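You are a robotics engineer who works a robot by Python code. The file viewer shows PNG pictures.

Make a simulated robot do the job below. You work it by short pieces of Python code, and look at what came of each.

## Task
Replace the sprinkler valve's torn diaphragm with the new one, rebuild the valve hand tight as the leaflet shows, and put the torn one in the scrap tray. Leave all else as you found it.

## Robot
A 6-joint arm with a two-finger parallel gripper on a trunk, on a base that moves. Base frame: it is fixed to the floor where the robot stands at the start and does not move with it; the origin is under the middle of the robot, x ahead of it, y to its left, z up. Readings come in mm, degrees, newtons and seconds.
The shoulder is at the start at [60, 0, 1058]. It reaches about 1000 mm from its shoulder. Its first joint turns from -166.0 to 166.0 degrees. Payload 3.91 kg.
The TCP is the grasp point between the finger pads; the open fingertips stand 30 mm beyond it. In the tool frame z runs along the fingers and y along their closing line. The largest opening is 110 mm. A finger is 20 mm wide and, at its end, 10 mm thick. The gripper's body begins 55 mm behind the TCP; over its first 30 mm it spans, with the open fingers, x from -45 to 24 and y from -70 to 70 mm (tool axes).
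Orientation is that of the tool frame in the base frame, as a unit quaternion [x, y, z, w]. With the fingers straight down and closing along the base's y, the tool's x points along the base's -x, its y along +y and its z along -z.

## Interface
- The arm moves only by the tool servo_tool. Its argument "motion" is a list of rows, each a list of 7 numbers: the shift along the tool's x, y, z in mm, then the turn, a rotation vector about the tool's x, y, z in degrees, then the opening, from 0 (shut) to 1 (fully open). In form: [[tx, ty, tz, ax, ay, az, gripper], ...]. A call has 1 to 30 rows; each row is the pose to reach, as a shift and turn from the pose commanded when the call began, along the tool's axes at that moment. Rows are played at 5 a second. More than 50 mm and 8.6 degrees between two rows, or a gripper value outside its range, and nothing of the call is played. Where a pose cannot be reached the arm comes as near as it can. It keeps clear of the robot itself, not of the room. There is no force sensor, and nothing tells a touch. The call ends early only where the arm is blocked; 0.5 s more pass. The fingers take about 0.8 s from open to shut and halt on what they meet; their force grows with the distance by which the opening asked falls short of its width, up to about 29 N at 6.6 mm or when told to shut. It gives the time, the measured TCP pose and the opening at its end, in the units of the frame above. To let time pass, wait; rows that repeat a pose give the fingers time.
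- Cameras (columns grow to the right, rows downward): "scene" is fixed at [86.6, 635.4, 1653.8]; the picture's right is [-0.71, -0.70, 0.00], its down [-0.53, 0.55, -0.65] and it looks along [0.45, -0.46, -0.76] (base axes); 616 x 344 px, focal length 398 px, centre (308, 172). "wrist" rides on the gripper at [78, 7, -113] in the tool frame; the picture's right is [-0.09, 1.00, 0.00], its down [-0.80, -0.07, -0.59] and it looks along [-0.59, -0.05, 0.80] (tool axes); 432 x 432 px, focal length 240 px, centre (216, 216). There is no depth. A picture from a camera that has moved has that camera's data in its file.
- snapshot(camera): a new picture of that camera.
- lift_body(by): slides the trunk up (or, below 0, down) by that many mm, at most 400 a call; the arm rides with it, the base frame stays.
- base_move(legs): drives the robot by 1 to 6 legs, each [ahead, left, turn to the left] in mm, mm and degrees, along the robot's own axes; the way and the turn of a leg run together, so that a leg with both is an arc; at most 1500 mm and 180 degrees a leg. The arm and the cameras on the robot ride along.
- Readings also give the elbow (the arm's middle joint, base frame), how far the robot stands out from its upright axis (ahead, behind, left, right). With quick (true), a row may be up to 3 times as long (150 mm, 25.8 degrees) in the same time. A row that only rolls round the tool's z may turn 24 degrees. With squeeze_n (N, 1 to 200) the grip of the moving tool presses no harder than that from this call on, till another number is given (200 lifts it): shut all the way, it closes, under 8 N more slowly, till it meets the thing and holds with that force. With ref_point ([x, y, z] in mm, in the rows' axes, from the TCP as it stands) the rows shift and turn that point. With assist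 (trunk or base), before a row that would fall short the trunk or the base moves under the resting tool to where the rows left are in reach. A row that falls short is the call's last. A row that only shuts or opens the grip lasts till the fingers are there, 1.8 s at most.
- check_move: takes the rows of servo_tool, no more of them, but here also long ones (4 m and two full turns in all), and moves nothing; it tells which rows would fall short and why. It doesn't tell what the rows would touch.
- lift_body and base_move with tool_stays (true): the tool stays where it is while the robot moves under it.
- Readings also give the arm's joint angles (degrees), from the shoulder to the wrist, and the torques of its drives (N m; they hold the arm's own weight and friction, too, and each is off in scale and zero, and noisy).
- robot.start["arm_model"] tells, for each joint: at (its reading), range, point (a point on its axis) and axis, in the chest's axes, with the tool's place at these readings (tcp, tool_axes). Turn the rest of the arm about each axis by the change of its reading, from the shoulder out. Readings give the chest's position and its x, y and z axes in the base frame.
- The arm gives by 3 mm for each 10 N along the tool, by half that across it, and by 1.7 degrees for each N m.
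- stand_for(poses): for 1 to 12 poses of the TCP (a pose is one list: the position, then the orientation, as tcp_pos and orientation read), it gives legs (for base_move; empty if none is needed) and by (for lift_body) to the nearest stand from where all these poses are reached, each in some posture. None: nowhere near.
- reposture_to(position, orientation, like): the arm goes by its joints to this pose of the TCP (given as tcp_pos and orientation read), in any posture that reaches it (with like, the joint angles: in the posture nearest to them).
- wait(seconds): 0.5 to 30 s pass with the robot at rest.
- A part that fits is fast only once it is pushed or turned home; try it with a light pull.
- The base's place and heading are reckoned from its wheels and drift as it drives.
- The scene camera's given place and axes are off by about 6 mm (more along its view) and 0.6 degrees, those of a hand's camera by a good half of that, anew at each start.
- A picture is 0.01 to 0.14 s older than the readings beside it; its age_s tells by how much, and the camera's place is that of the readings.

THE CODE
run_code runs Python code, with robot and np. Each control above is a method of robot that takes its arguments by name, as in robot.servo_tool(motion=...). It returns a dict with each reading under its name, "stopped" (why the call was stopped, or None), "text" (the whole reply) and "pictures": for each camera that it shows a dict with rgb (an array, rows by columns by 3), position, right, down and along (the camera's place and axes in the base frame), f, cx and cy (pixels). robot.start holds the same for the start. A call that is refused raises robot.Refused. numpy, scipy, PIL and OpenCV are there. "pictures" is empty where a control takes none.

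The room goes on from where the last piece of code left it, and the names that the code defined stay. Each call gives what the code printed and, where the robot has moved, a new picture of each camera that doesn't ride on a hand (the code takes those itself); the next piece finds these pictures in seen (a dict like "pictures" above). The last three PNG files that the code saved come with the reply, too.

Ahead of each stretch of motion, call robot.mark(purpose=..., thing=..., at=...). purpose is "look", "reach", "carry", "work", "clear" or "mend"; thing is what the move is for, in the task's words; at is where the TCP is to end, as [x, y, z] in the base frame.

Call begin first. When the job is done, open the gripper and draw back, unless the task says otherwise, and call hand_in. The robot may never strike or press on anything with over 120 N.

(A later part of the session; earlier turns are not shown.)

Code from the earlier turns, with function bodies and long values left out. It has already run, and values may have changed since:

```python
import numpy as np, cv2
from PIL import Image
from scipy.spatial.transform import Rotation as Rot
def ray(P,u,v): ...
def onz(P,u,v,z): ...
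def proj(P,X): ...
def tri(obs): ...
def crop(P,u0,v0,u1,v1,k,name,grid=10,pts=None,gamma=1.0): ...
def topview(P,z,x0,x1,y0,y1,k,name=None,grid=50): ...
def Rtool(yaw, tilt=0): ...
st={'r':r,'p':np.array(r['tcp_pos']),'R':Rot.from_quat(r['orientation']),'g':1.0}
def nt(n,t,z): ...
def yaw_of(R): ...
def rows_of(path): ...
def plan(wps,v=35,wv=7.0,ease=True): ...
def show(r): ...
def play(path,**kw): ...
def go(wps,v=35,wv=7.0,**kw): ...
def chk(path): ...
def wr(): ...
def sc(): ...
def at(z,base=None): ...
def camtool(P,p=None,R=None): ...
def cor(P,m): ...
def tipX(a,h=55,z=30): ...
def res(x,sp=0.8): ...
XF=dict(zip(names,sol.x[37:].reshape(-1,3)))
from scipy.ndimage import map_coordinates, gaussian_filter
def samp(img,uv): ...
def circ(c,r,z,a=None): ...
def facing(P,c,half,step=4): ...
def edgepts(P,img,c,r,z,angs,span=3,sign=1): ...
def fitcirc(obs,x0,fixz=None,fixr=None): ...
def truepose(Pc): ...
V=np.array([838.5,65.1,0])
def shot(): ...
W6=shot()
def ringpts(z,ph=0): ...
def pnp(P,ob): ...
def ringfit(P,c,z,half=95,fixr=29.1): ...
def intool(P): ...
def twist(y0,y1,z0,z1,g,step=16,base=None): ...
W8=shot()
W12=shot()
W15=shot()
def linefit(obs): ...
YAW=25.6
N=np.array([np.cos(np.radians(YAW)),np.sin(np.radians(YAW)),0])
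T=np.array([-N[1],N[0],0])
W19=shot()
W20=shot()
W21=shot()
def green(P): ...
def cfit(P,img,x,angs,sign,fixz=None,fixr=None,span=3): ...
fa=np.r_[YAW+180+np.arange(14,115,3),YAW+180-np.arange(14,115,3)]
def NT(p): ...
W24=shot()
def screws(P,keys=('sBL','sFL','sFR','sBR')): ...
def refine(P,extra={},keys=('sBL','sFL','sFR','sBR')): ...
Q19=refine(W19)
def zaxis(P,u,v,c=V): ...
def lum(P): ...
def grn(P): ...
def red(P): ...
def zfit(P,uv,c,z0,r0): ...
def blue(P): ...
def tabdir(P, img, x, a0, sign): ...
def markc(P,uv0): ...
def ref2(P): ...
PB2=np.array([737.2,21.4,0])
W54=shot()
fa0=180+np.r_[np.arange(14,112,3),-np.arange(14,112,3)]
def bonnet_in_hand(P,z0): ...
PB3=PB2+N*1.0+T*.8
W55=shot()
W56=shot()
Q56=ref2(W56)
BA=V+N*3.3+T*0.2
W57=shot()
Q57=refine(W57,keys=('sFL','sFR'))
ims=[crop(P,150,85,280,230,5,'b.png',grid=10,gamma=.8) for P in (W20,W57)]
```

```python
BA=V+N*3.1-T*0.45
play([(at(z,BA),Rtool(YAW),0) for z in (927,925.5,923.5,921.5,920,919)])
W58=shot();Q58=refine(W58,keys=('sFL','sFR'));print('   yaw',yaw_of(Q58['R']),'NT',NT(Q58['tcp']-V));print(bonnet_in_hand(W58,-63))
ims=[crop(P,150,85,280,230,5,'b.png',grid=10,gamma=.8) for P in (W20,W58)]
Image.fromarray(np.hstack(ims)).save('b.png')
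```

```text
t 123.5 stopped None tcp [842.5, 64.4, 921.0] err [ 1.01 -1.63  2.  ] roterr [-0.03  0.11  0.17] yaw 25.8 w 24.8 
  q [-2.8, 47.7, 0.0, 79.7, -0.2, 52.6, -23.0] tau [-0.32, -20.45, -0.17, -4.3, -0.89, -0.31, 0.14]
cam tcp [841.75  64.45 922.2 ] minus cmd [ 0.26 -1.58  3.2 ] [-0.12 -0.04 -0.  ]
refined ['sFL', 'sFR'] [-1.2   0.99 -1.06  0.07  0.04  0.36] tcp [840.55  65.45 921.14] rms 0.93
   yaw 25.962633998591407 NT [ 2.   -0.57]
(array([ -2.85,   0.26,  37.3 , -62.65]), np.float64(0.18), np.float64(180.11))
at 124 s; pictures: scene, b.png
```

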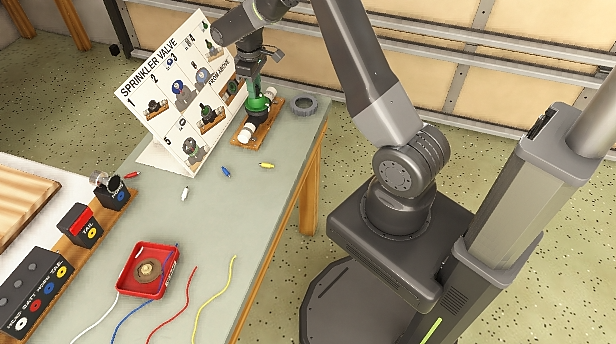

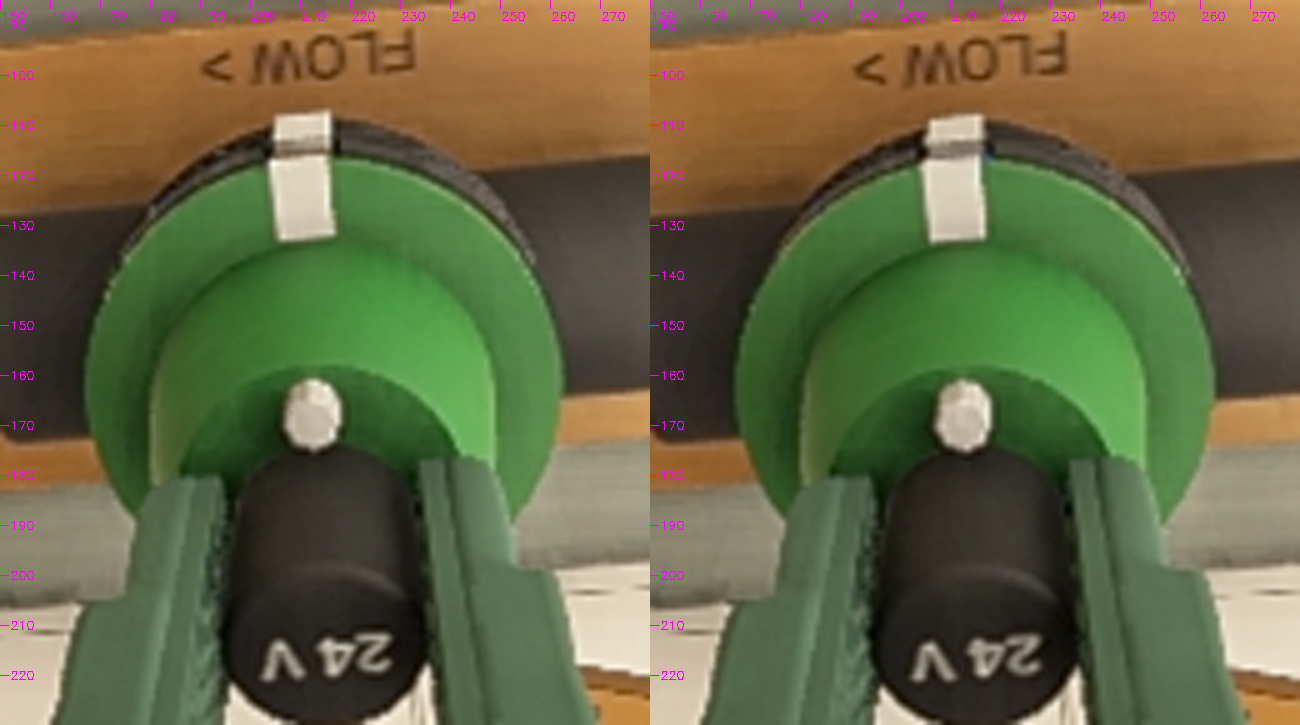

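```python
robot.mark(purpose='clear',thing='bonnet',at=list(at(960,BA)))
play([(at(921,BA),Rtool(YAW),0),(at(921,BA),Rtool(YAW),0.42)])
go([(at(960,BA),Rtool(YAW),0.5)],v=18)
W59=shot();Q59=refine(W59)
for P in (Q19,Q59):
    x,e,uv=cfit(P,green(P),[*V[:2],37.3,858],fa,-1,fixr=37.3);print(x,e,NT(at(0,x)-V))
print(bonnet_in_hand(W59,-102),yaw_of(Q59['R']),bonnet_in_hand(W19,-102),yaw_of(Q19['R']))
ims=[crop(P,155,80,275,210,5,'b.png',grid=10,gamma=.8) for P in (W19,W59)]
Image.fromarray(np.hstack(ims)).save('b.png')
a=crop(sc(),235,80,285,130,12,'a.png')
```

```text
t 124.4 stopped None tcp [842.3, 64.9, 918.3] err [ 0.81 -1.13 -2.7 ] roterr [-0.05  0.22  0.17] yaw 25.8 w 46.2 
  q [-2.7, 47.8, 0.0, 79.7, -0.3, 52.6, -23.0] tau [-0.68, -22.57, -0.43, -4.46, -0.84, 0.13, 0.19]
t 126.0 stopped None tcp [842.0, 65.6, 959.5] err [ 0.51 -0.43 -0.5 ] roterr [0.09 0.14 0.17] yaw 25.8 w 57.9 
  q [-2.8, 44.1, 0.0, 78.6, -0.1, 57.2, -23.0] tau [-0.13, -20.88, -0.01, -5.4, -0.84, 0.19, 0.14]
cam tcp [839.6   65.3  959.96] minus cmd [-1.89 -0.74 -0.04] [ 0.01  0.04 -0.01]
refined ['sBL', 'sFL', 'sFR', 'sBR'] [ 0.59  0.15  0.08  0.02 -0.04  0.16] tcp [840.18  65.45 960.04] rms 0.80
[837.69  64.59  37.3  858.61] 0.15 [-0.95 -0.11]
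[838.07  63.96  37.3  858.94] 0.16 [-0.89 -0.84]
(array([  -2.56,   -0.48,   37.3 , -101.11]), np.float64(0.17), np.float64(179.95)) 25.743087832670355 (array([  -4.19,    0.32,   37.3 , -101.34]), np.float64(0.15), np.float64(180.54)) 25.5048758968897
at 126 s; pictures: scene, b.png, a.png
```

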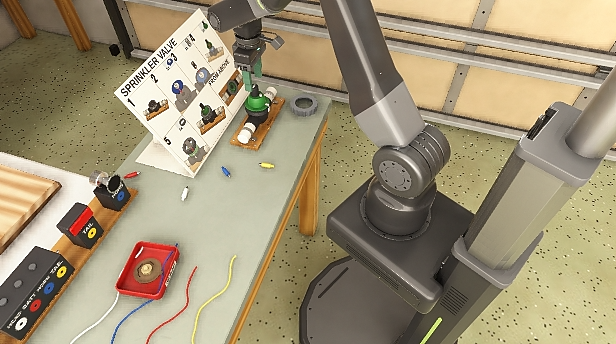

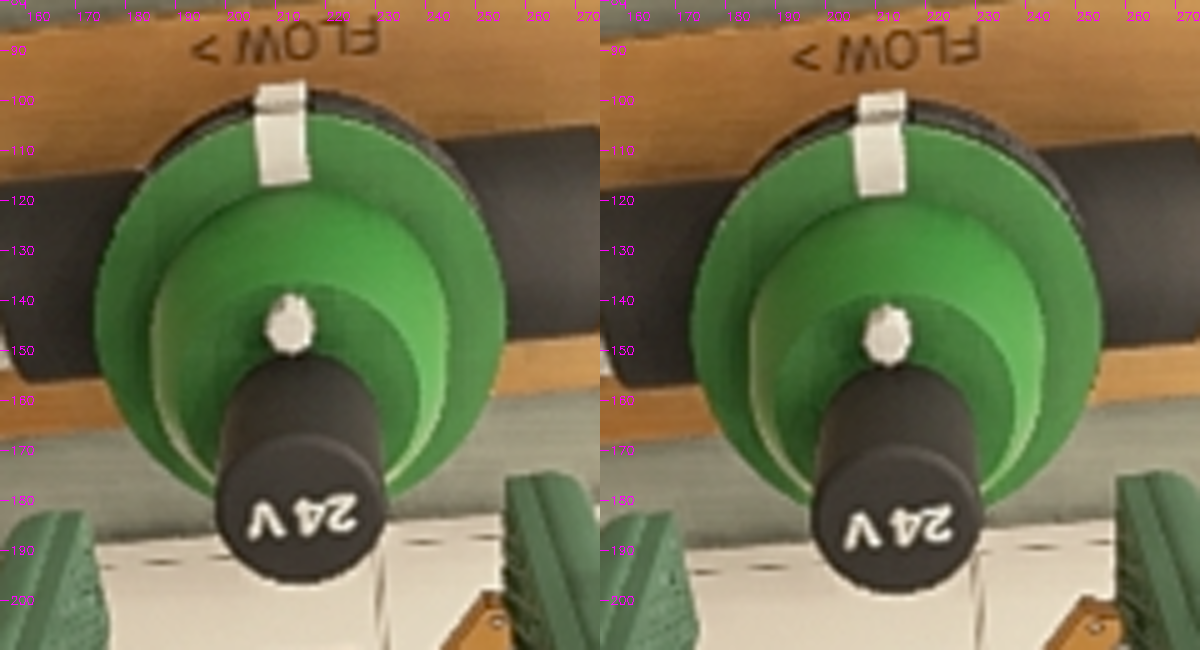

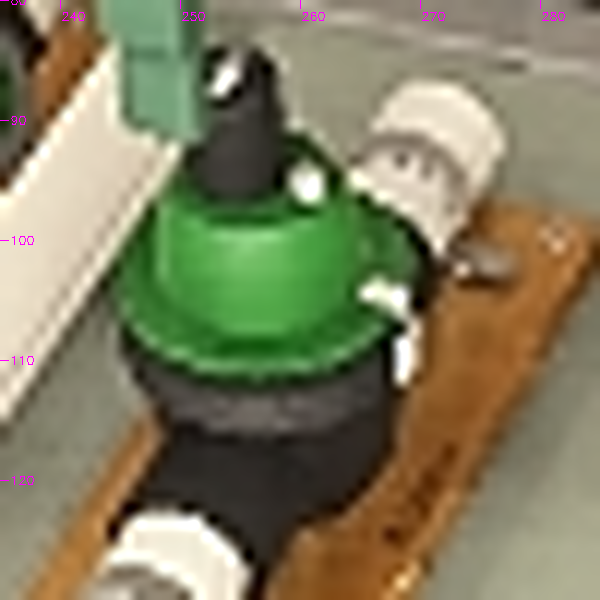

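```python
PR2=np.array([783.6,-83.3,0])
robot.mark(purpose='reach',thing='valve ring',at=list(at(811,PR2)))
go([(at(950,BA*.6+PR2*.4),Rtool(26),0.75),(at(900,BA*.07+PR2*.93),Rtool(26.6),1),(at(848,PR2),Rtool(26.6),1)],v=36)
W60=shot()
x=np.array([*PR2[:2],29.1,800])
x,e,uv=cfit(W60,W60['rgb'][...,2].astype(float),x,facing(W60,x,180,5)[:-1],1,fixr=29.1);print(x,e)
crop(W60,100,70,340,260,5,'a.png',grid=20,pts=np.vstack([proj(W60,circ(x,29.1,x[3])),proj(W60,circ(x,45,x[3]))]))
```

```text
t 128.1 stopped None tcp [785.9, -85.0, 847.1] err [ 2.3 -1.7 -0.9] roterr [ 0.36 -0.03  0.11] yaw 26.7 w 110.1 
  q [14.1, 53.4, 0.0, 84.9, 0.2, 41.7, -41.1] tau [0.04, -23.29, -0.5, -3.44, -0.79, 0.18, 0.21]
cam tcp [785.21 -84.67 846.87] minus cmd [ 1.61 -1.37 -1.13] [ 0.3  -0.09 -0.11]
[784.62 -83.54  29.1  799.61] 0.37
at 128 s; pictures: scene, a.png
```

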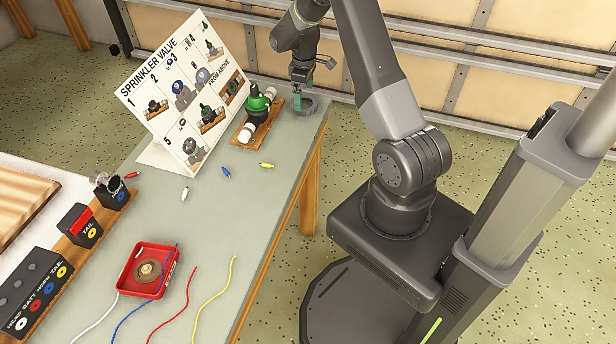

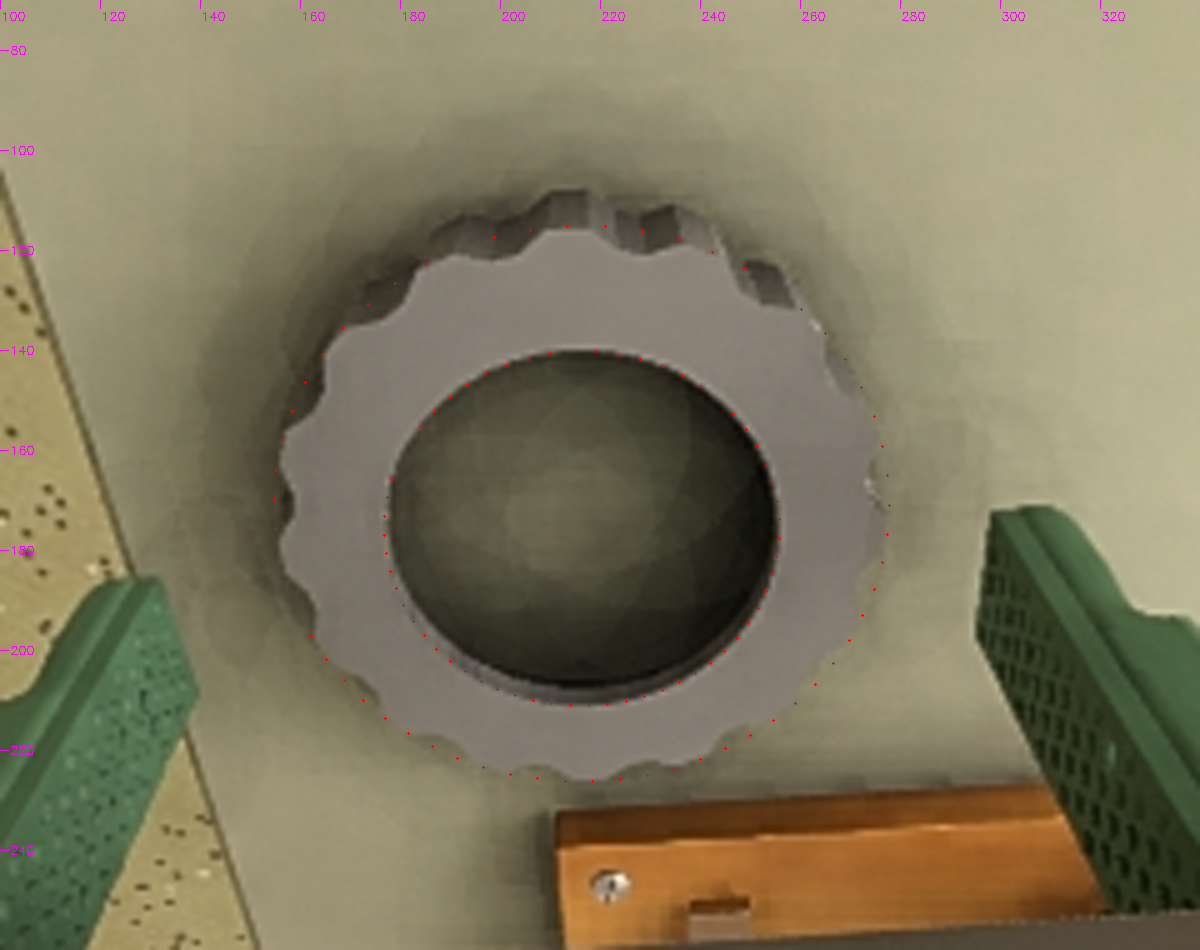

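```python
PR3=np.array([783.6,-82.8,0])
go([(at(812,PR3),Rtool(26.6),1)],v=13)
play([(st['p'],st['R'],0)])
W61=shot();print(ringfit(intool(W61),np.zeros(3),-11.5))
robot.mark(purpose='carry',thing='valve ring',at=list(at(884)))
path=plan([(at(865,PR3),Rtool(40),0),(at(955,PR3*.75+V*.25),Rtool(80),0),(at(972,PR3*.2+V*.8),Rtool(125),0),(at(958),Rtool(160),0)],v=35,wv=8.2)
print(len(path));chk(path);play(path)
W62=shot();Q62=refine(W62);print('NT',NT(Q62['tcp']-V));print(ringfit(intool(W62),np.zeros(3),-11.5))
crop(W62,0,0,432,290,3,'a.png',grid=20,pts=proj(Q62,np.vstack([XF[k][None] for k in XF])))
```

```text
t 129.4 stopped None tcp [784.7, -86.4, 811.6] err [ 1.1 -3.6 -0.4] roterr [ 0.36 -0.03  0.11] yaw 26.7 w 110.1 
  q [14.1, 57.4, 0.0, 84.6, 0.2, 37.9, -41.2] tau [0.24, -23.54, -0.03, -2.75, -0.66, 0.09, 0.13]
t 130.7 stopped None tcp [784.4, -86.1, 811.3] err [ 0.8 -3.3 -0.7] roterr [ 0.03 -0.11 -0.  ] yaw 26.6 w 88.1 
  q [14.1, 57.4, 0.0, 84.8, 0.0, 37.6, -40.9] tau [0.01, -22.78, -0.02, -3.17, -0.72, 0.18, 0.15]
cam tcp [784.05 -84.73 811.67] minus cmd [ 0.45 -1.93 -0.33] [ 0.07 -0.03 -0.03]
(array([  0.79,   0.16,  29.1 , -12.77]), np.float64(0.22), array([-10.95]))
18
every row is in reach
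t 134.7 stopped None tcp [837.9, 65.0, 956.2] err [-0.6 -0.1 -1.8] roterr [0.04 0.23 0.08] yaw 160.1 w 88.1 
  q [-2.7, 44.1, 0.0, 79.1, 0.1, 56.9, -157.6] tau [-0.34, -21.62, -0.34, -5.81, -0.96, 0.22, 0.19]
cam tcp [839.78  64.76 956.48] minus cmd [ 1.28 -0.34 -1.52] [ 0.15  0.24 -0.08]
refined ['sFL', 'sFR'] [-0.29  0.19 -0.36  0.01  0.01 -0.53] tcp [839.49  64.94 956.12] rms 0.37
NT [ 0.83 -0.57]
(array([  0.4 ,  -1.1 ,  29.1 , -11.81]), np.float64(0.52), array([-10.74]))
at 135 s; pictures: scene, a.png
```

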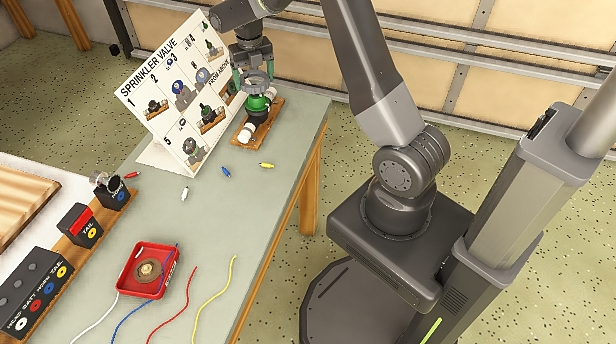

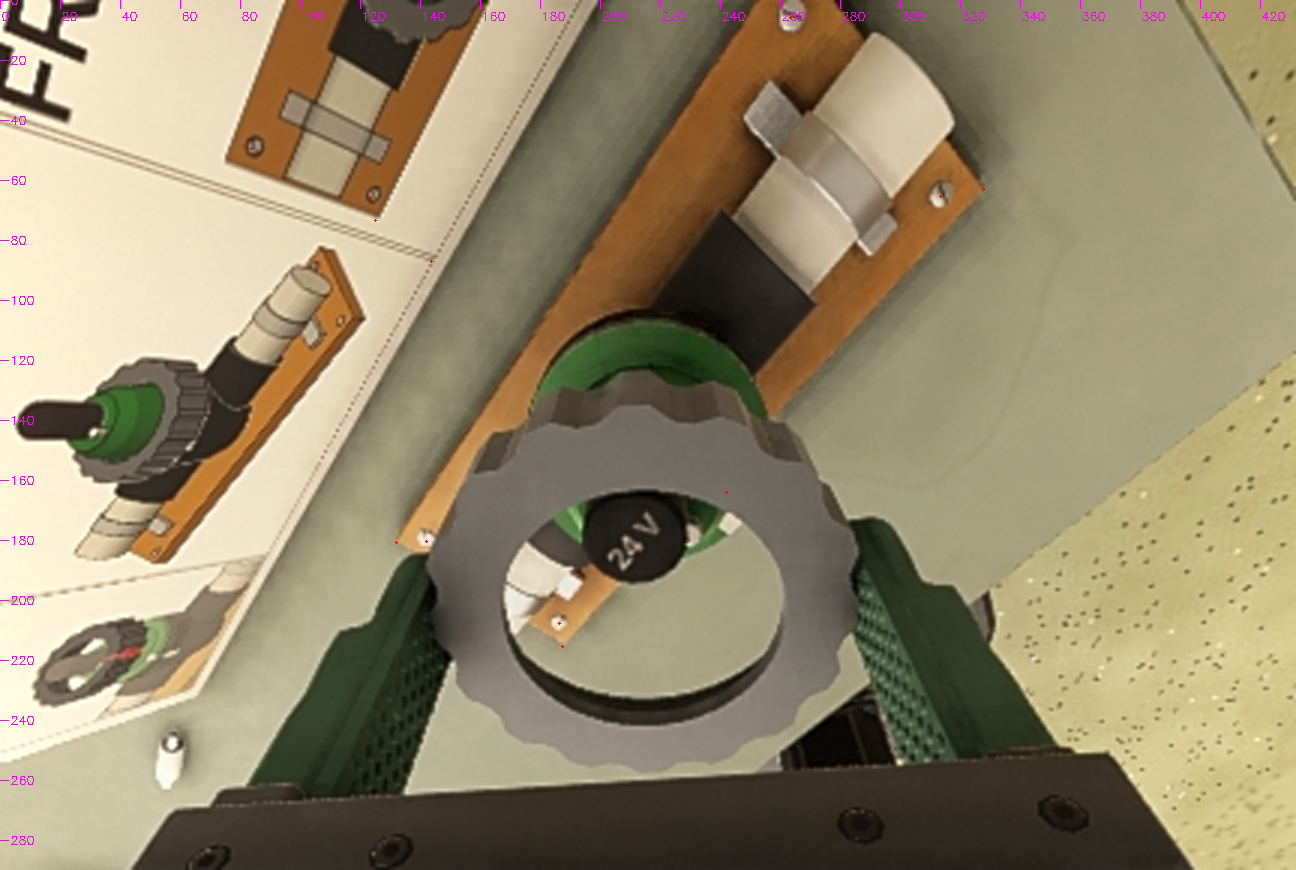

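```python
RA=V+np.array([-.3,.1,0])
go([(at(920,RA),Rtool(168),0),(at(893,RA),Rtool(171),0)],v=14)
W63=shot();Q63=refine(W63,keys=('sBL','sFR','sBR'));print('NT',NT(Q63['tcp']-V));print(ringfit(intool(W63),np.zeros(3),-11.5))
Q15=refine(W15,keys=('sBL','sFR','sBR'));Q12=refine(W12,keys=('sBL','sFR','sBR'));Q8=refine(W8,keys=('sBL','sFR','sBR'))
ims=[crop(P,135,110,295,270,4,'b.png',grid=10,gamma=.7) for P in (W15,W63)]
Image.fromarray(np.hstack(ims)).save('b.png')
```

```text
t 136.2 stopped None tcp [838.5, 65.1, 892.9] err [ 0.3 -0.1 -0.1] roterr [ 0.12  0.11 -0.06] yaw 170.9 w 88.1 
  q [-2.6, 50.1, 0.0, 81.0, 0.2, 48.9, -168.6] tau [0.23, -23.34, -0.03, -4.85, -0.78, 0.03, 0.15]
cam tcp [838.38  64.65 892.09] minus cmd [ 0.18 -0.55 -0.91] [ 0.17  0.1  -0.08]
refined ['sBL', 'sFR', 'sBR'] [-0.01  0.43  0.51  0.01 -0.   -0.23] tcp [838.37  65.09 892.6 ] rms 0.56
NT [-0.12  0.04]
(array([  0.16,   0.06,  29.1 , -11.16]), np.float64(0.11), array([-10.82]))
refined ['sBL', 'sFR', 'sBR'] [ 0.08 -0.03 -0.51 -0.04 -0.   -0.63] tcp [838.95  64.91 884.9 ] rms 0.42
refined ['sBL', 'sFR', 'sBR'] [ 0.2  -0.6  -0.68 -0.09 -0.01 -0.25] tcp [839.16  64.87 879.29] rms 0.60
refined ['sBL', 'sFR', 'sBR'] [ 0.11  0.53 -0.09  0.01 -0.01 -1.02] tcp [838.65  64.98 877.37] rms 0.51
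at 136 s; pictures: scene, b.png
```

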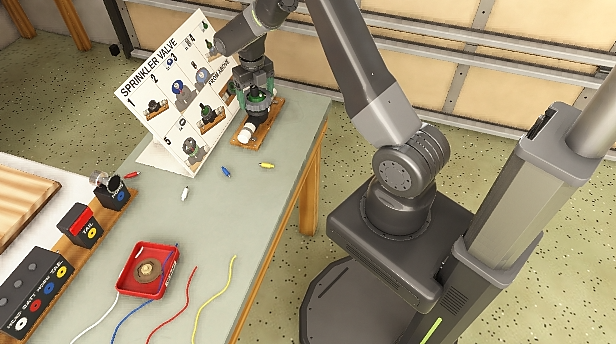

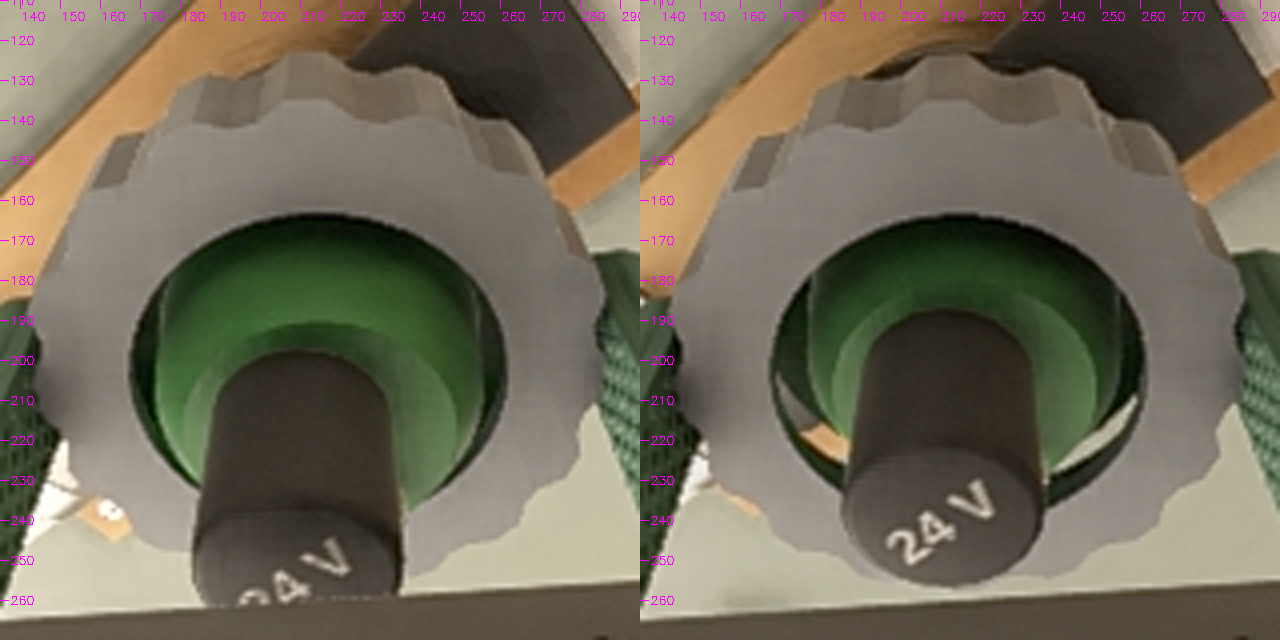

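```python
RA=V+np.array([0.1,-.1,0])
robot.mark(purpose='work',thing='valve ring: screw on',at=list(at(879,RA)))
play([(at(z,RA),Rtool(171),0) for z in (890,887,884.5,882.5,881,880.5)])
W64=shot();Q64=refine(W64,keys=('sBL','sFR','sBR'));print(ringfit(intool(W64),np.zeros(3),-11.5))
ims=[crop(P,135,110,295,270,4,'b.png',grid=10,gamma=.7) for P in (W12,W64)]
Image.fromarray(np.hstack(ims)).save('b.png')
```

```text
t 137.6 stopped None tcp [837.9, 64.7, 882.7] err [-0.7 -0.3  2.2] roterr [ 0.12  0.11 -0.18] yaw 170.8 w 88.1 
  q [-2.7, 51.2, 0.0, 81.0, 0.1, 47.8, -168.5] tau [-0.04, -20.64, -0.13, -5.05, -0.89, -0.48, 0.18]
cam tcp [837.53  63.75 882.59] minus cmd [-1.07 -1.25  2.09] [ 0.07  0.12 -0.07]
refined ['sBL', 'sFR', 'sBR'] [ 0.97  1.02 -0.73 -0.   -0.03 -0.21] tcp [838.5   64.76 881.86] rms 0.76
(array([  0.12,   0.06,  29.1 , -11.41]), np.float64(0.09), array([-11.16]))
at 138 s; pictures: scene, b.png
```

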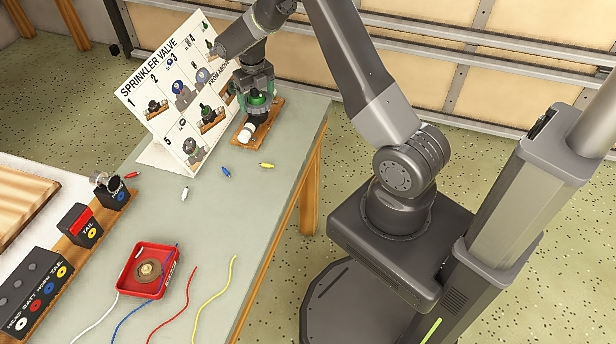

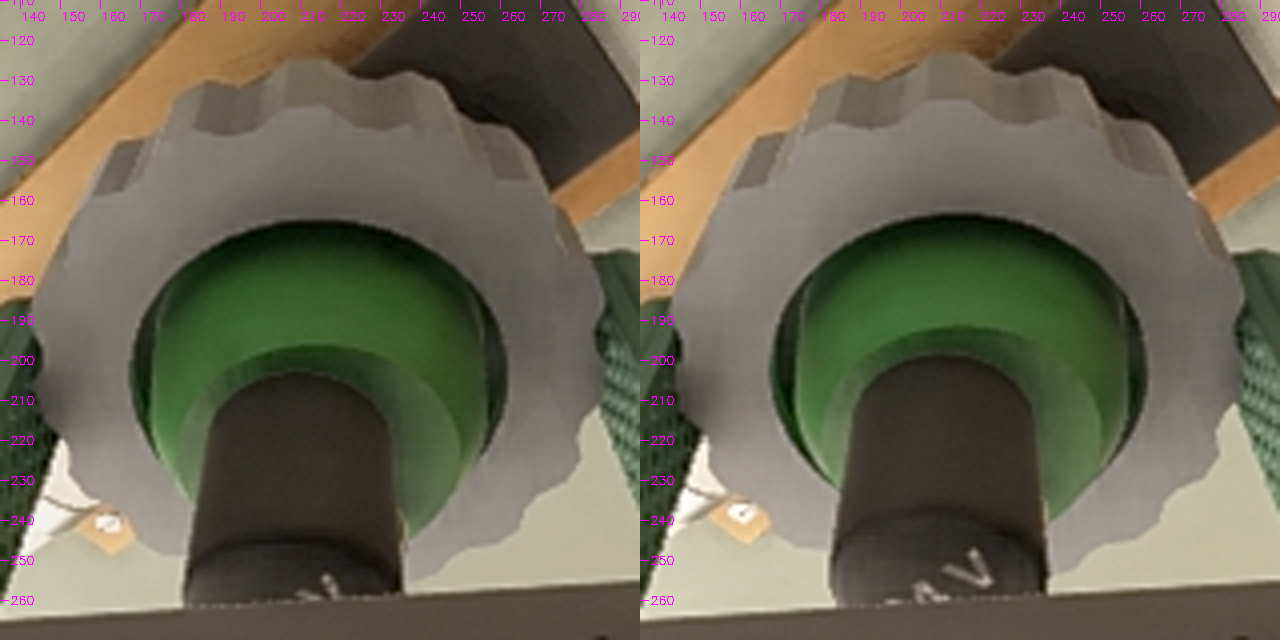

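```python
play(twist(171,25,880.5,879.5,0,14,RA))
W65=shot();Q65=refine(W65,keys=('sFL','sFR'));print(ringfit(intool(W65),np.zeros(3),-11.5))
crop(W65,0,0,432,290,3,'a.png',grid=20,gamma=.8)
```

```text
t 140.3 stopped None tcp [839.5, 65.1, 881.5] err [0.9 0.1 2. ] roterr [ 0.14 -0.09  0.29] yaw 25.3 w 88.1 
  q [-2.7, 51.3, 0.0, 81.0, 0.0, 47.6, -22.8] tau [1.27, -20.31, -0.29, -4.12, -0.92, -0.1, 0.13]
cam tcp [838.81  64.78 880.58] minus cmd [ 0.21 -0.22  1.08] [ 0.11 -0.18  0.19]
refined ['sFL', 'sFR'] [-0.99 -0.03  0.44 -0.    0.03  1.39] tcp [837.82  64.74 881.02] rms 0.75
(array([  0.23,   0.05,  29.1 , -11.63]), np.float64(0.14), array([-11.14]))
at 140 s; pictures: scene, a.png
```

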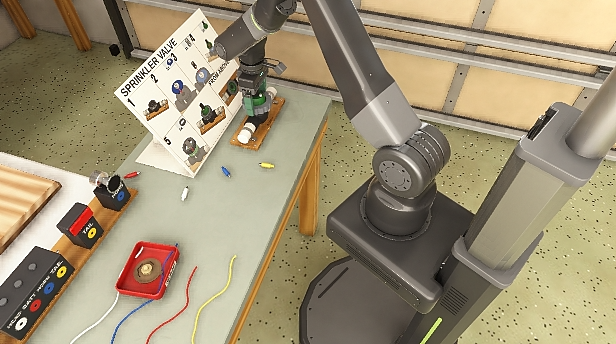

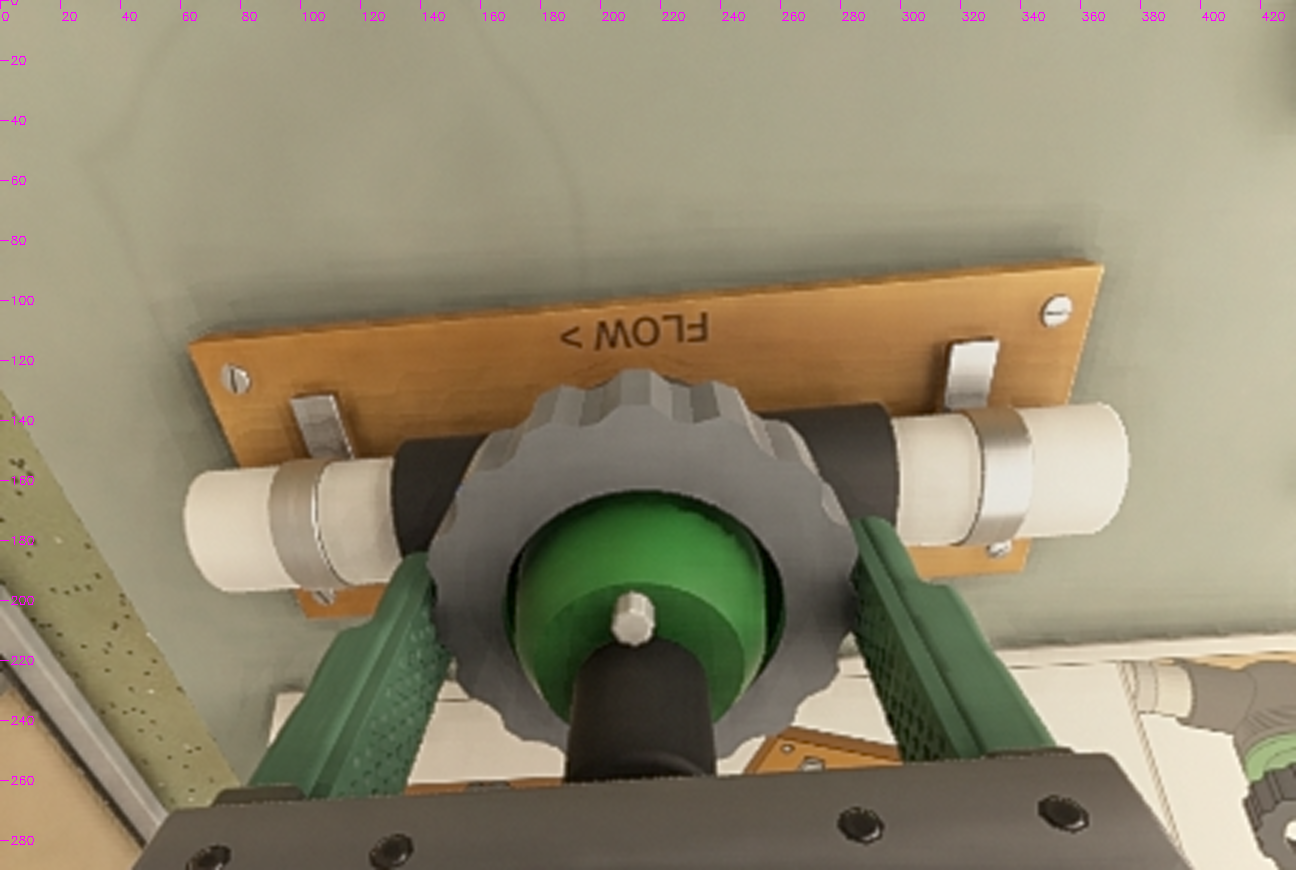

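```python
play(twist(25,-168,879.5,878.3,0,16,RA))
W66=shot();Q66=refine(W66,keys=('sBL','sFR','sBR'));print(ringfit(intool(W66),np.zeros(3),-11.5))
robot.mark(purpose='work',thing='valve ring: regrip and screw on',at=list(at(876,RA)))
path=[(st['p'],st['R'],0.95)]+twist(-168,172,878.5,879.3,0.95,23,RA)+[(at(879.3,RA),Rtool(172),0.0)]
play(path)
W67=shot();Q67=refine(W67,keys=('sBL','sFR','sBR'));print(ringfit(intool(W67),np.zeros(3),-11.5))
play(twist(172,-168,878.7,875.8,0,16,RA))
W68=shot();Q68=refine(W68,keys=('sBL','sFR','sBR'));print(ringfit(intool(W68),np.zeros(3),-11.5))
ims=[crop(P,135,110,295,270,4,'b.png',grid=10,gamma=.7) for P in (W6,W68)]
Image.fromarray(np.hstack(ims)).save('b.png')
```

```text
t 143.3 stopped None tcp [838.0, 63.9, 880.1] err [-0.6 -1.1  1.8] roterr [-0.02  0.23  0.52] yaw -167.5 w 88.1 
  q [-2.6, 51.5, 0.0, 80.9, 0.0, 47.6, 169.9] tau [0.27, -21.18, 0.0, -4.82, -0.83, -0.54, 0.06]
cam tcp [837.39  65.8  879.71] minus cmd [-1.21  0.8   1.41] [0.05 0.16 0.38]
refined ['sBL', 'sBR'] [ 1.19 -0.94 -0.36 -0.05 -0.03  1.14] tcp [838.58  64.86 879.35] rms 0.86
(array([  0.18,   0.02,  29.1 , -11.52]), np.float64(0.11), array([-11.13]))
t 148.7 stopped None tcp [839.8, 64.6, 880.2] err [ 1.2 -0.4  0.9] roterr [ 0.23 -0.02  0.09] yaw 172.1 w 87.9 
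  q [-2.5, 51.5, 0.0, 81.0, 0.3, 47.4, -169.9] tau [1.13, -21.63, -0.44, -3.91, -1.11, -0.05, 0.09]
cam tcp [839.56  64.94 879.69] minus cmd [ 0.96 -0.06  0.39] [ 0.2  -0.06 -0.04]
refined ['sBL', 'sFR', 'sBR'] [-0.38 -0.17 -0.45 -0.06  0.02 -0.09] tcp [839.18  64.77 879.24] rms 0.41
(array([  0.79,   0.04,  29.1 , -11.49]), np.float64(0.1), array([-9.73]))
t 153.6 stopped None tcp [839.9, 64.6, 878.1] err [ 1.3 -0.4  2.3] roterr [0.1  0.13 0.06] yaw -167.9 w 87.9 
  q [-2.6, 51.8, 0.0, 80.9, 0.2, 47.3, 170.2] tau [0.82, -22.48, -0.53, -4.37, -0.7, 0.2, 0.5]
cam tcp [839.07  65.39 877.05] minus cmd [0.47 0.39 1.25] [0.07 0.19 0.06]
refined ['sBL', 'sBR'] [ 0.31 -0.36 -0.59 -0.03 -0.01  0.9 ] tcp [839.39  65.03 876.47] rms 0.52
(array([  0.81,   0.06,  29.1 , -11.31]), np.float64(0.1), array([-9.52]))
at 154 s; pictures: scene, b.png
```

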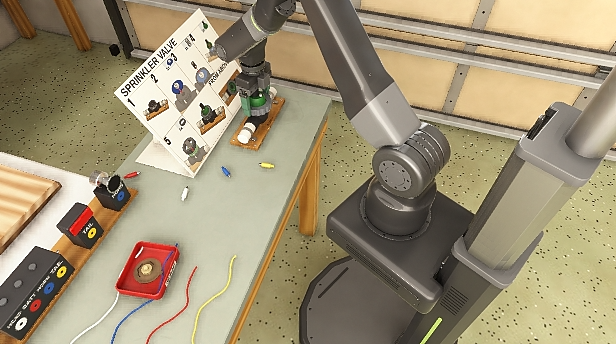

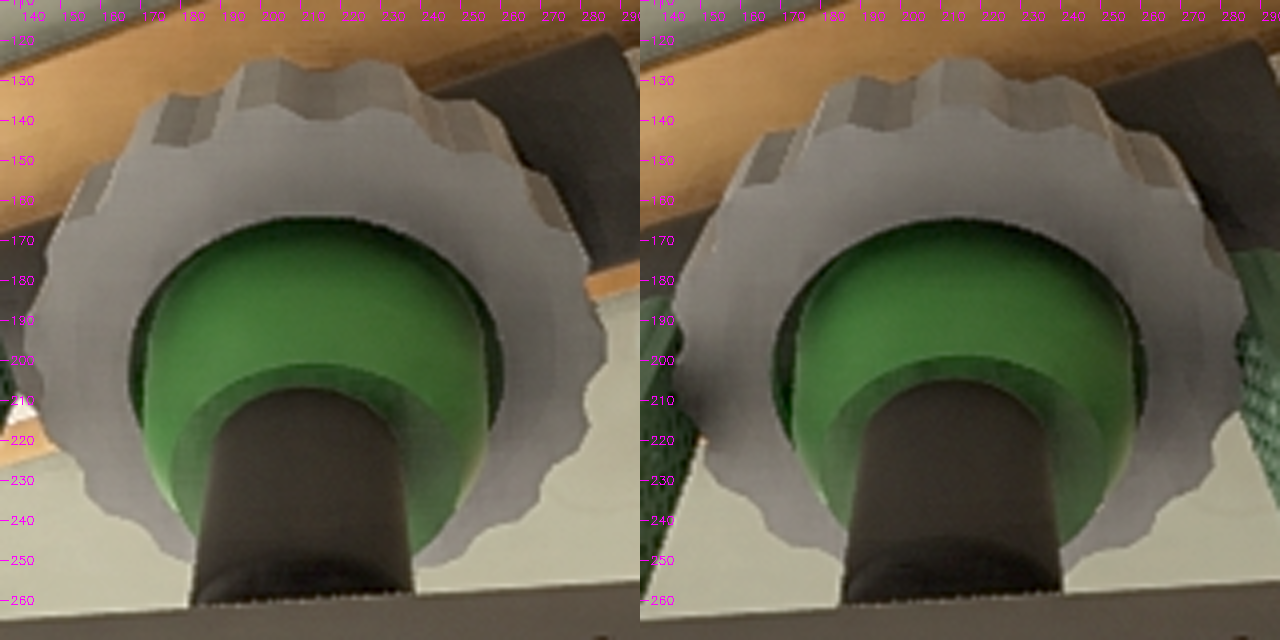

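```python
def ribphase(P,x):
    I=intool(P);img=lum(P);a=np.arange(180-42,180+42.01,.25);rs=np.arange(41,46.01,.1);prof=[]
    # radius of the top face's edge, from the strongest gradient
    top=np.median(samp(img,proj(I,circ(x,38,x[3],a))))
    band=samp(img,proj(I,circ(x,43.2,x[3],a)))-samp(img,proj(I,circ(x,39.5,x[3],a)))
    band=np.abs(band);z=(band-band.mean())@np.exp(1j*18*np.radians(a-180));return round(np.degrees(np.angle(-z))/18,1)
robot.mark(purpose='work',thing='valve ring: regrip and tighten',at=list(at(874.5,RA)))
path=[(st['p'],st['R'],0.95)]+twist(-168,152,876,876.7,0.95,23,RA)+[(at(876.7,RA),Rtool(152),0.0)]
play(path)
W69=shot();print(ringfit(intool(W69),np.zeros(3),-11.5))
y=152;z=876.3
for dy in (150,25,20):
    z2=z-dy/120
    r=play(twist(y,y-dy,z,z2,0,14 if dy>50 else 7,RA));y-=dy;z=z2
    P=shot();Q_=refine(P,keys=('sFL','sFR'));x=ringfit(intool(P),np.zeros(3),-11.5)[0]
    print('TURNED',679+152-y,'tau7',r['joint torques'][6],'ring top',Q_['tcp'][2]+x[3],'true yaw',yaw_of(Q_['R']))
    if r['stopped'] or abs(r['joint torques'][6])>0.9: break
W70=P
ims=[crop(P,135,110,295,270,4,'b.png',grid=10,gamma=.7) for P in (W69,W70)]
Image.fromarray(np.hstack(ims)).save('b.png')
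```

```text
t 158.9 stopped None tcp [840.0, 64.4, 878.2] err [ 1.4 -0.6  1.5] roterr [-0.   -0.   -0.02] yaw 152.0 w 89.3 
  q [-2.7, 51.7, 0.0, 81.1, -0.1, 47.2, -149.3] tau [-0.02, -23.36, -0.24, -3.44, -0.33, 0.53, 0.01]
cam tcp [839.96  64.1  876.27] minus cmd [ 1.36 -0.9  -0.43] [-0.06  0.1  -0.19]
(array([  1.07,   0.08,  29.1 , -11.6 ]), np.float64(0.08), array([-9.22]))
t 161.8 stopped None tcp [839.0, 64.4, 875.7] err [ 0.4  -0.6   0.65] roterr [0.11 0.12 0.06] yaw 2.1 w 89.3 
  q [-2.6, 51.9, 0.0, 81.0, 0.1, 47.1, 0.3] tau [-0.56, -21.51, -0.26, -5.24, -1.26, -0.61, 0.32]
cam tcp [838.44  64.35 876.96] minus cmd [-0.16 -0.65  1.91] [ 0.09  0.03 -0.11]
refined ['sFL', 'sFR'] [-1.64  0.59 -0.7   0.05  0.03  1.35] tcp [836.79  64.95 876.26] rms 1.03
TURNED 829 tau7 0.32 ring top 864.2896062828268 true yaw 3.2427866172470234
t 163.0 stopped None tcp [839.0, 64.6, 875.5] err [ 0.4  -0.4   0.66] roterr [ 0.16  0.2  -0.07] yaw -23.1 w 89.3 
  q [-2.6, 52.0, 0.0, 80.9, 0.2, 47.1, 25.4] tau [0.94, -22.02, -0.23, -5.81, -1.39, -0.89, 0.39]
cam tcp [837.37  66.29 875.32] minus cmd [-1.23  1.29  0.48] [ 0.14  0.07 -0.22]
refined [] [0. 0. 0. 0. 0. 0.] tcp [837.37  66.29 875.32] rms 0.00
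TURNED 854 tau7 0.39 ring top 863.325998813106 true yaw -23.22482938427397
t 164.2 stopped None tcp [839.1, 64.8, 875.3] err [ 0.5  -0.2   0.62] roterr [ 0.11 -0.04 -0.07] yaw -43.1 w 89.3 
  q [-2.7, 51.9, 0.0, 81.1, 0.1, 46.9, 45.5] tau [-0.42, -21.91, -0.51, -5.35, -1.37, 0.15, 0.15]
cam tcp [837.26  66.53 875.33] minus cmd [-1.34  1.53  0.65] [ 0.06 -0.1  -0.29]
refined ['sFR'] [ 0.27 -0.46  0.57 -0.05 -0.01  0.66] tcp [837.53  66.08 875.9 ] rms 0.55
TURNED 874 tau7 0.15 ring top 864.2585213375053 true yaw -42.63306661936809
at 164 s; pictures: scene, b.png
```

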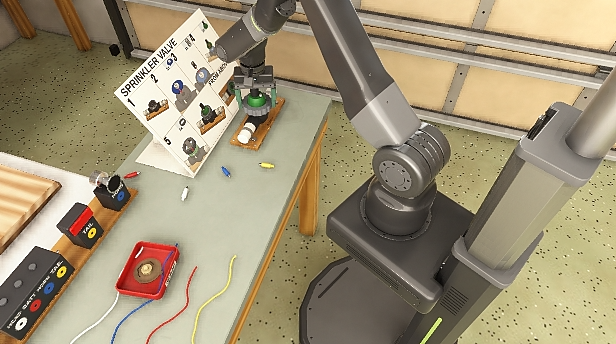

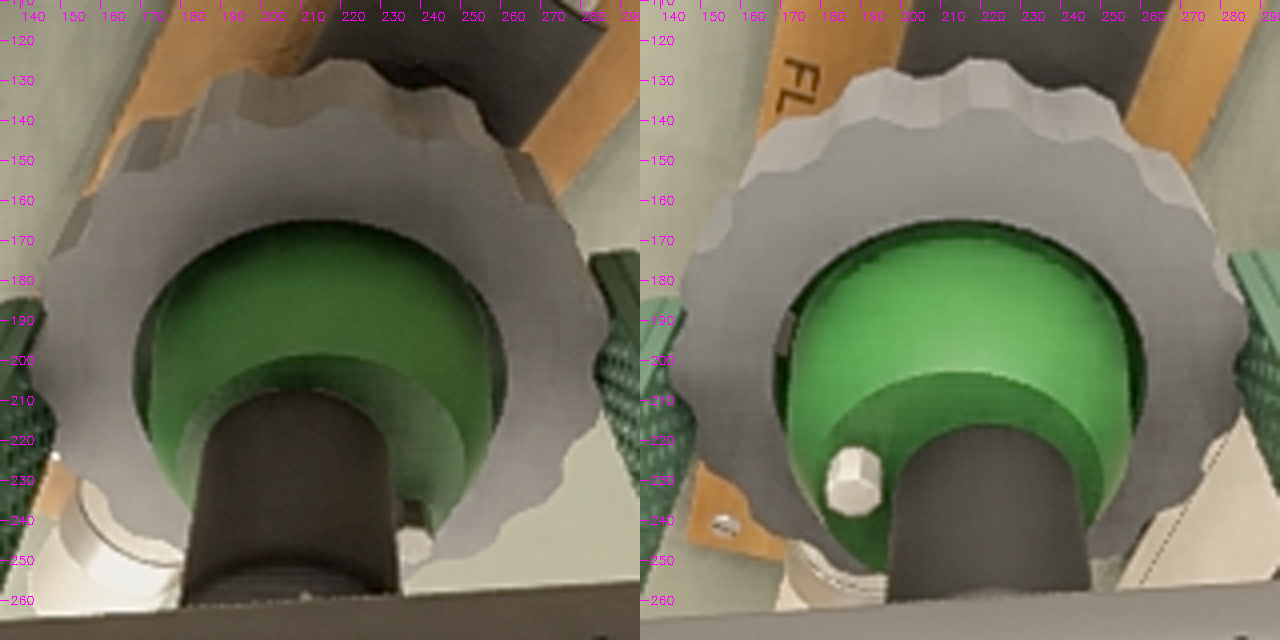

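```python
def ribshift(Pa,Pb):
    x=np.array([1.0,0.08,0,-11.6]);a=np.arange(135,225,.25)
    def prof(P):
        I=intool(P);g=cv2.GaussianBlur(lum(P),(0,0),.7);gm=np.hypot(*np.gradient(g))
        p=sum(samp(gm,proj(I,circ(x,r_,x[3],a))) for r_ in (41.8,42.2,42.6));return (p-p.mean())@np.exp(1j*18*np.radians(a-180))
    return round(np.degrees(np.angle(prof(Pb)/prof(Pa)))/18,1)
print(ribshift(W69,W70))
for i in range(4):
    dy=12;z2=z-dy/120
    r=play(twist(y,y-dy,z,z2,0,6,RA));y-=dy;z=z2
    P=shot();ey=yaw_of(Rot.from_quat(r['orientation']))-y
    print('TURNED',679+152-y,'tau7',r['joint torques'][6],'yaw lag %.1f'%ey,'slip',ribshift(W70,P))
    if r['stopped'] or abs(r['joint torques'][6])>0.75 or ey>1 or abs(ribshift(W70,P))>2.5: break
W71=P
ims=[crop(P,135,110,295,270,4,'b.png',grid=10,gamma=.7) for P in (W70,W71)]
Image.fromarray(np.hstack(ims)).save('b.png')
```

```text
-1.7
t 165.2 stopped None tcp [839.2, 64.8, 875.2] err [ 0.6  -0.2   0.63] roterr [ 0.05  0.1  -0.13] yaw -55.1 w 89.3 
  q [-2.6, 52.0, 0.0, 81.0, 0.2, 47.0, 57.4] tau [0.37, -22.32, -0.58, -4.93, -0.38, -1.42, -0.06]
cam tcp [837.52  65.73 874.7 ] minus cmd [-1.08  0.73  0.12] [ 0.15 -0.11 -0.09]
TURNED 886 tau7 -0.06 yaw lag -0.1 slip -0.5
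t 166.2 stopped None tcp [838.8, 66.2, 874.1] err [ 0.2   1.2  -0.37] roterr [ 0.1  -0.06  0.  ] yaw -67.0 w 89.3 
  q [-2.7, 51.9, 0.0, 81.1, 0.1, 46.9, 69.5] tau [1.09, -22.0, -0.15, -4.68, -0.85, 0.31, 0.01]
cam tcp [838.12  65.53 874.12] minus cmd [-0.48  0.53 -0.36] [ 0.06  0.   -0.16]
TURNED 898 tau7 0.01 yaw lag 0.0 slip -0.4
t 167.3 stopped None tcp [838.9, 66.2, 874.1] err [ 0.3   1.2  -0.27] roterr [0.16 0.02 1.09] yaw -77.9 w 89.3 
  q [-2.7, 52.0, 0.0, 81.1, 0.1, 46.9, 80.3] tau [1.87, -21.76, -0.1, -4.84, -0.84, 0.27, 0.61]
cam tcp [838.43  65.11 874.83] minus cmd [-0.17  0.11  0.46] [-0.02 -0.04  0.99]
TURNED 910 tau7 0.61 yaw lag 1.1 slip 0.3
at 167 s; pictures: scene, b.png
```

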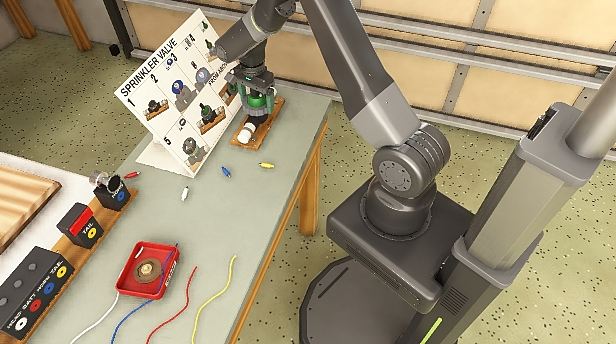

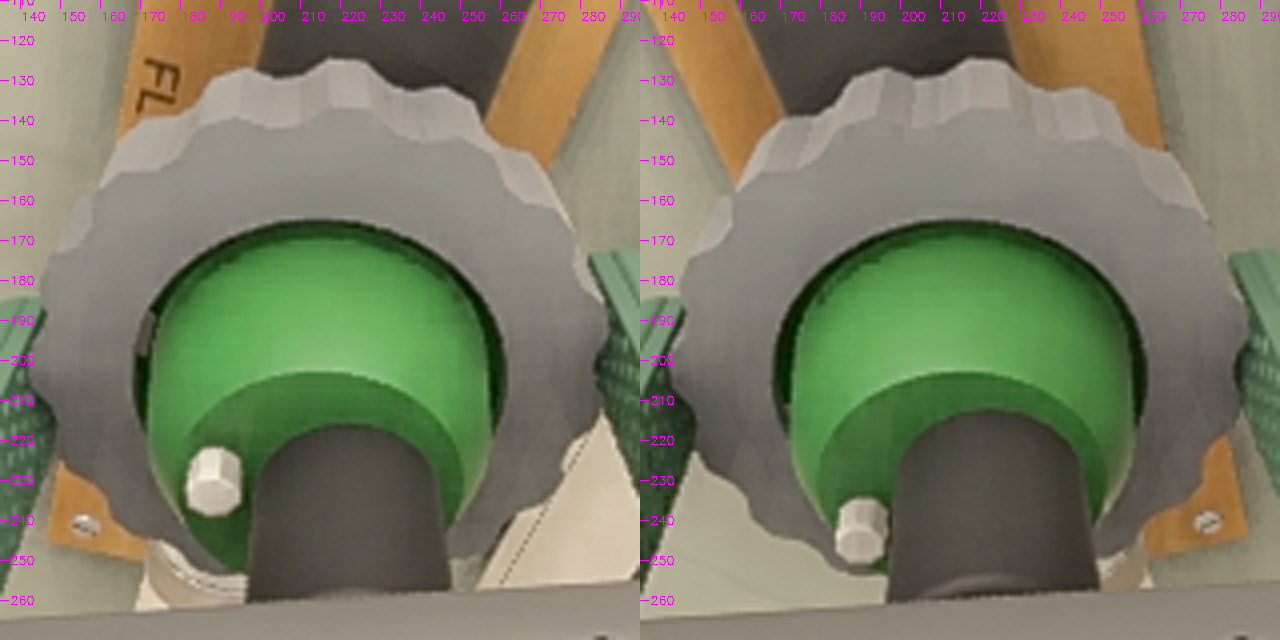

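```python
for i in range(2):
    dy=7;z2=z-dy/120
    r=play(twist(y,y-dy,z,z2,0,4,RA));y-=dy;z=z2
    P=shot();ey=yaw_of(Rot.from_quat(r['orientation']))-y
    print('TURNED',679+152-y,'tau7',r['joint torques'][6],'yaw lag %.1f'%ey,'slip',ribshift(W70,P))
    if r['stopped'] or abs(r['joint torques'][6])>1.3 or ey>2.5 or abs(ribshift(W70,P))>2.5: break
W72=P
ims=[crop(P,135,110,295,270,4,'b.png',grid=10,gamma=.7) for P in (W71,W72)]
Image.fromarray(np.hstack(ims)).save('b.png')
```

```text
t 168.3 stopped None tcp [838.9, 66.1, 874.0] err [ 0.3   1.1  -0.32] roterr [-0.08  0.08  2.89] yaw -83.1 w 89.3 
  q [-2.6, 52.0, 0.0, 81.0, 0.1, 46.9, 85.6] tau [1.8, -22.33, -0.18, -4.26, -0.21, -0.05, 1.51]
cam tcp [837.72  64.86 874.47] minus cmd [-0.88 -0.14  0.16] [0.02 0.01 2.69]
TURNED 917 tau7 1.51 yaw lag 2.9 slip 0.4
at 168 s; pictures: scene, b.png
```

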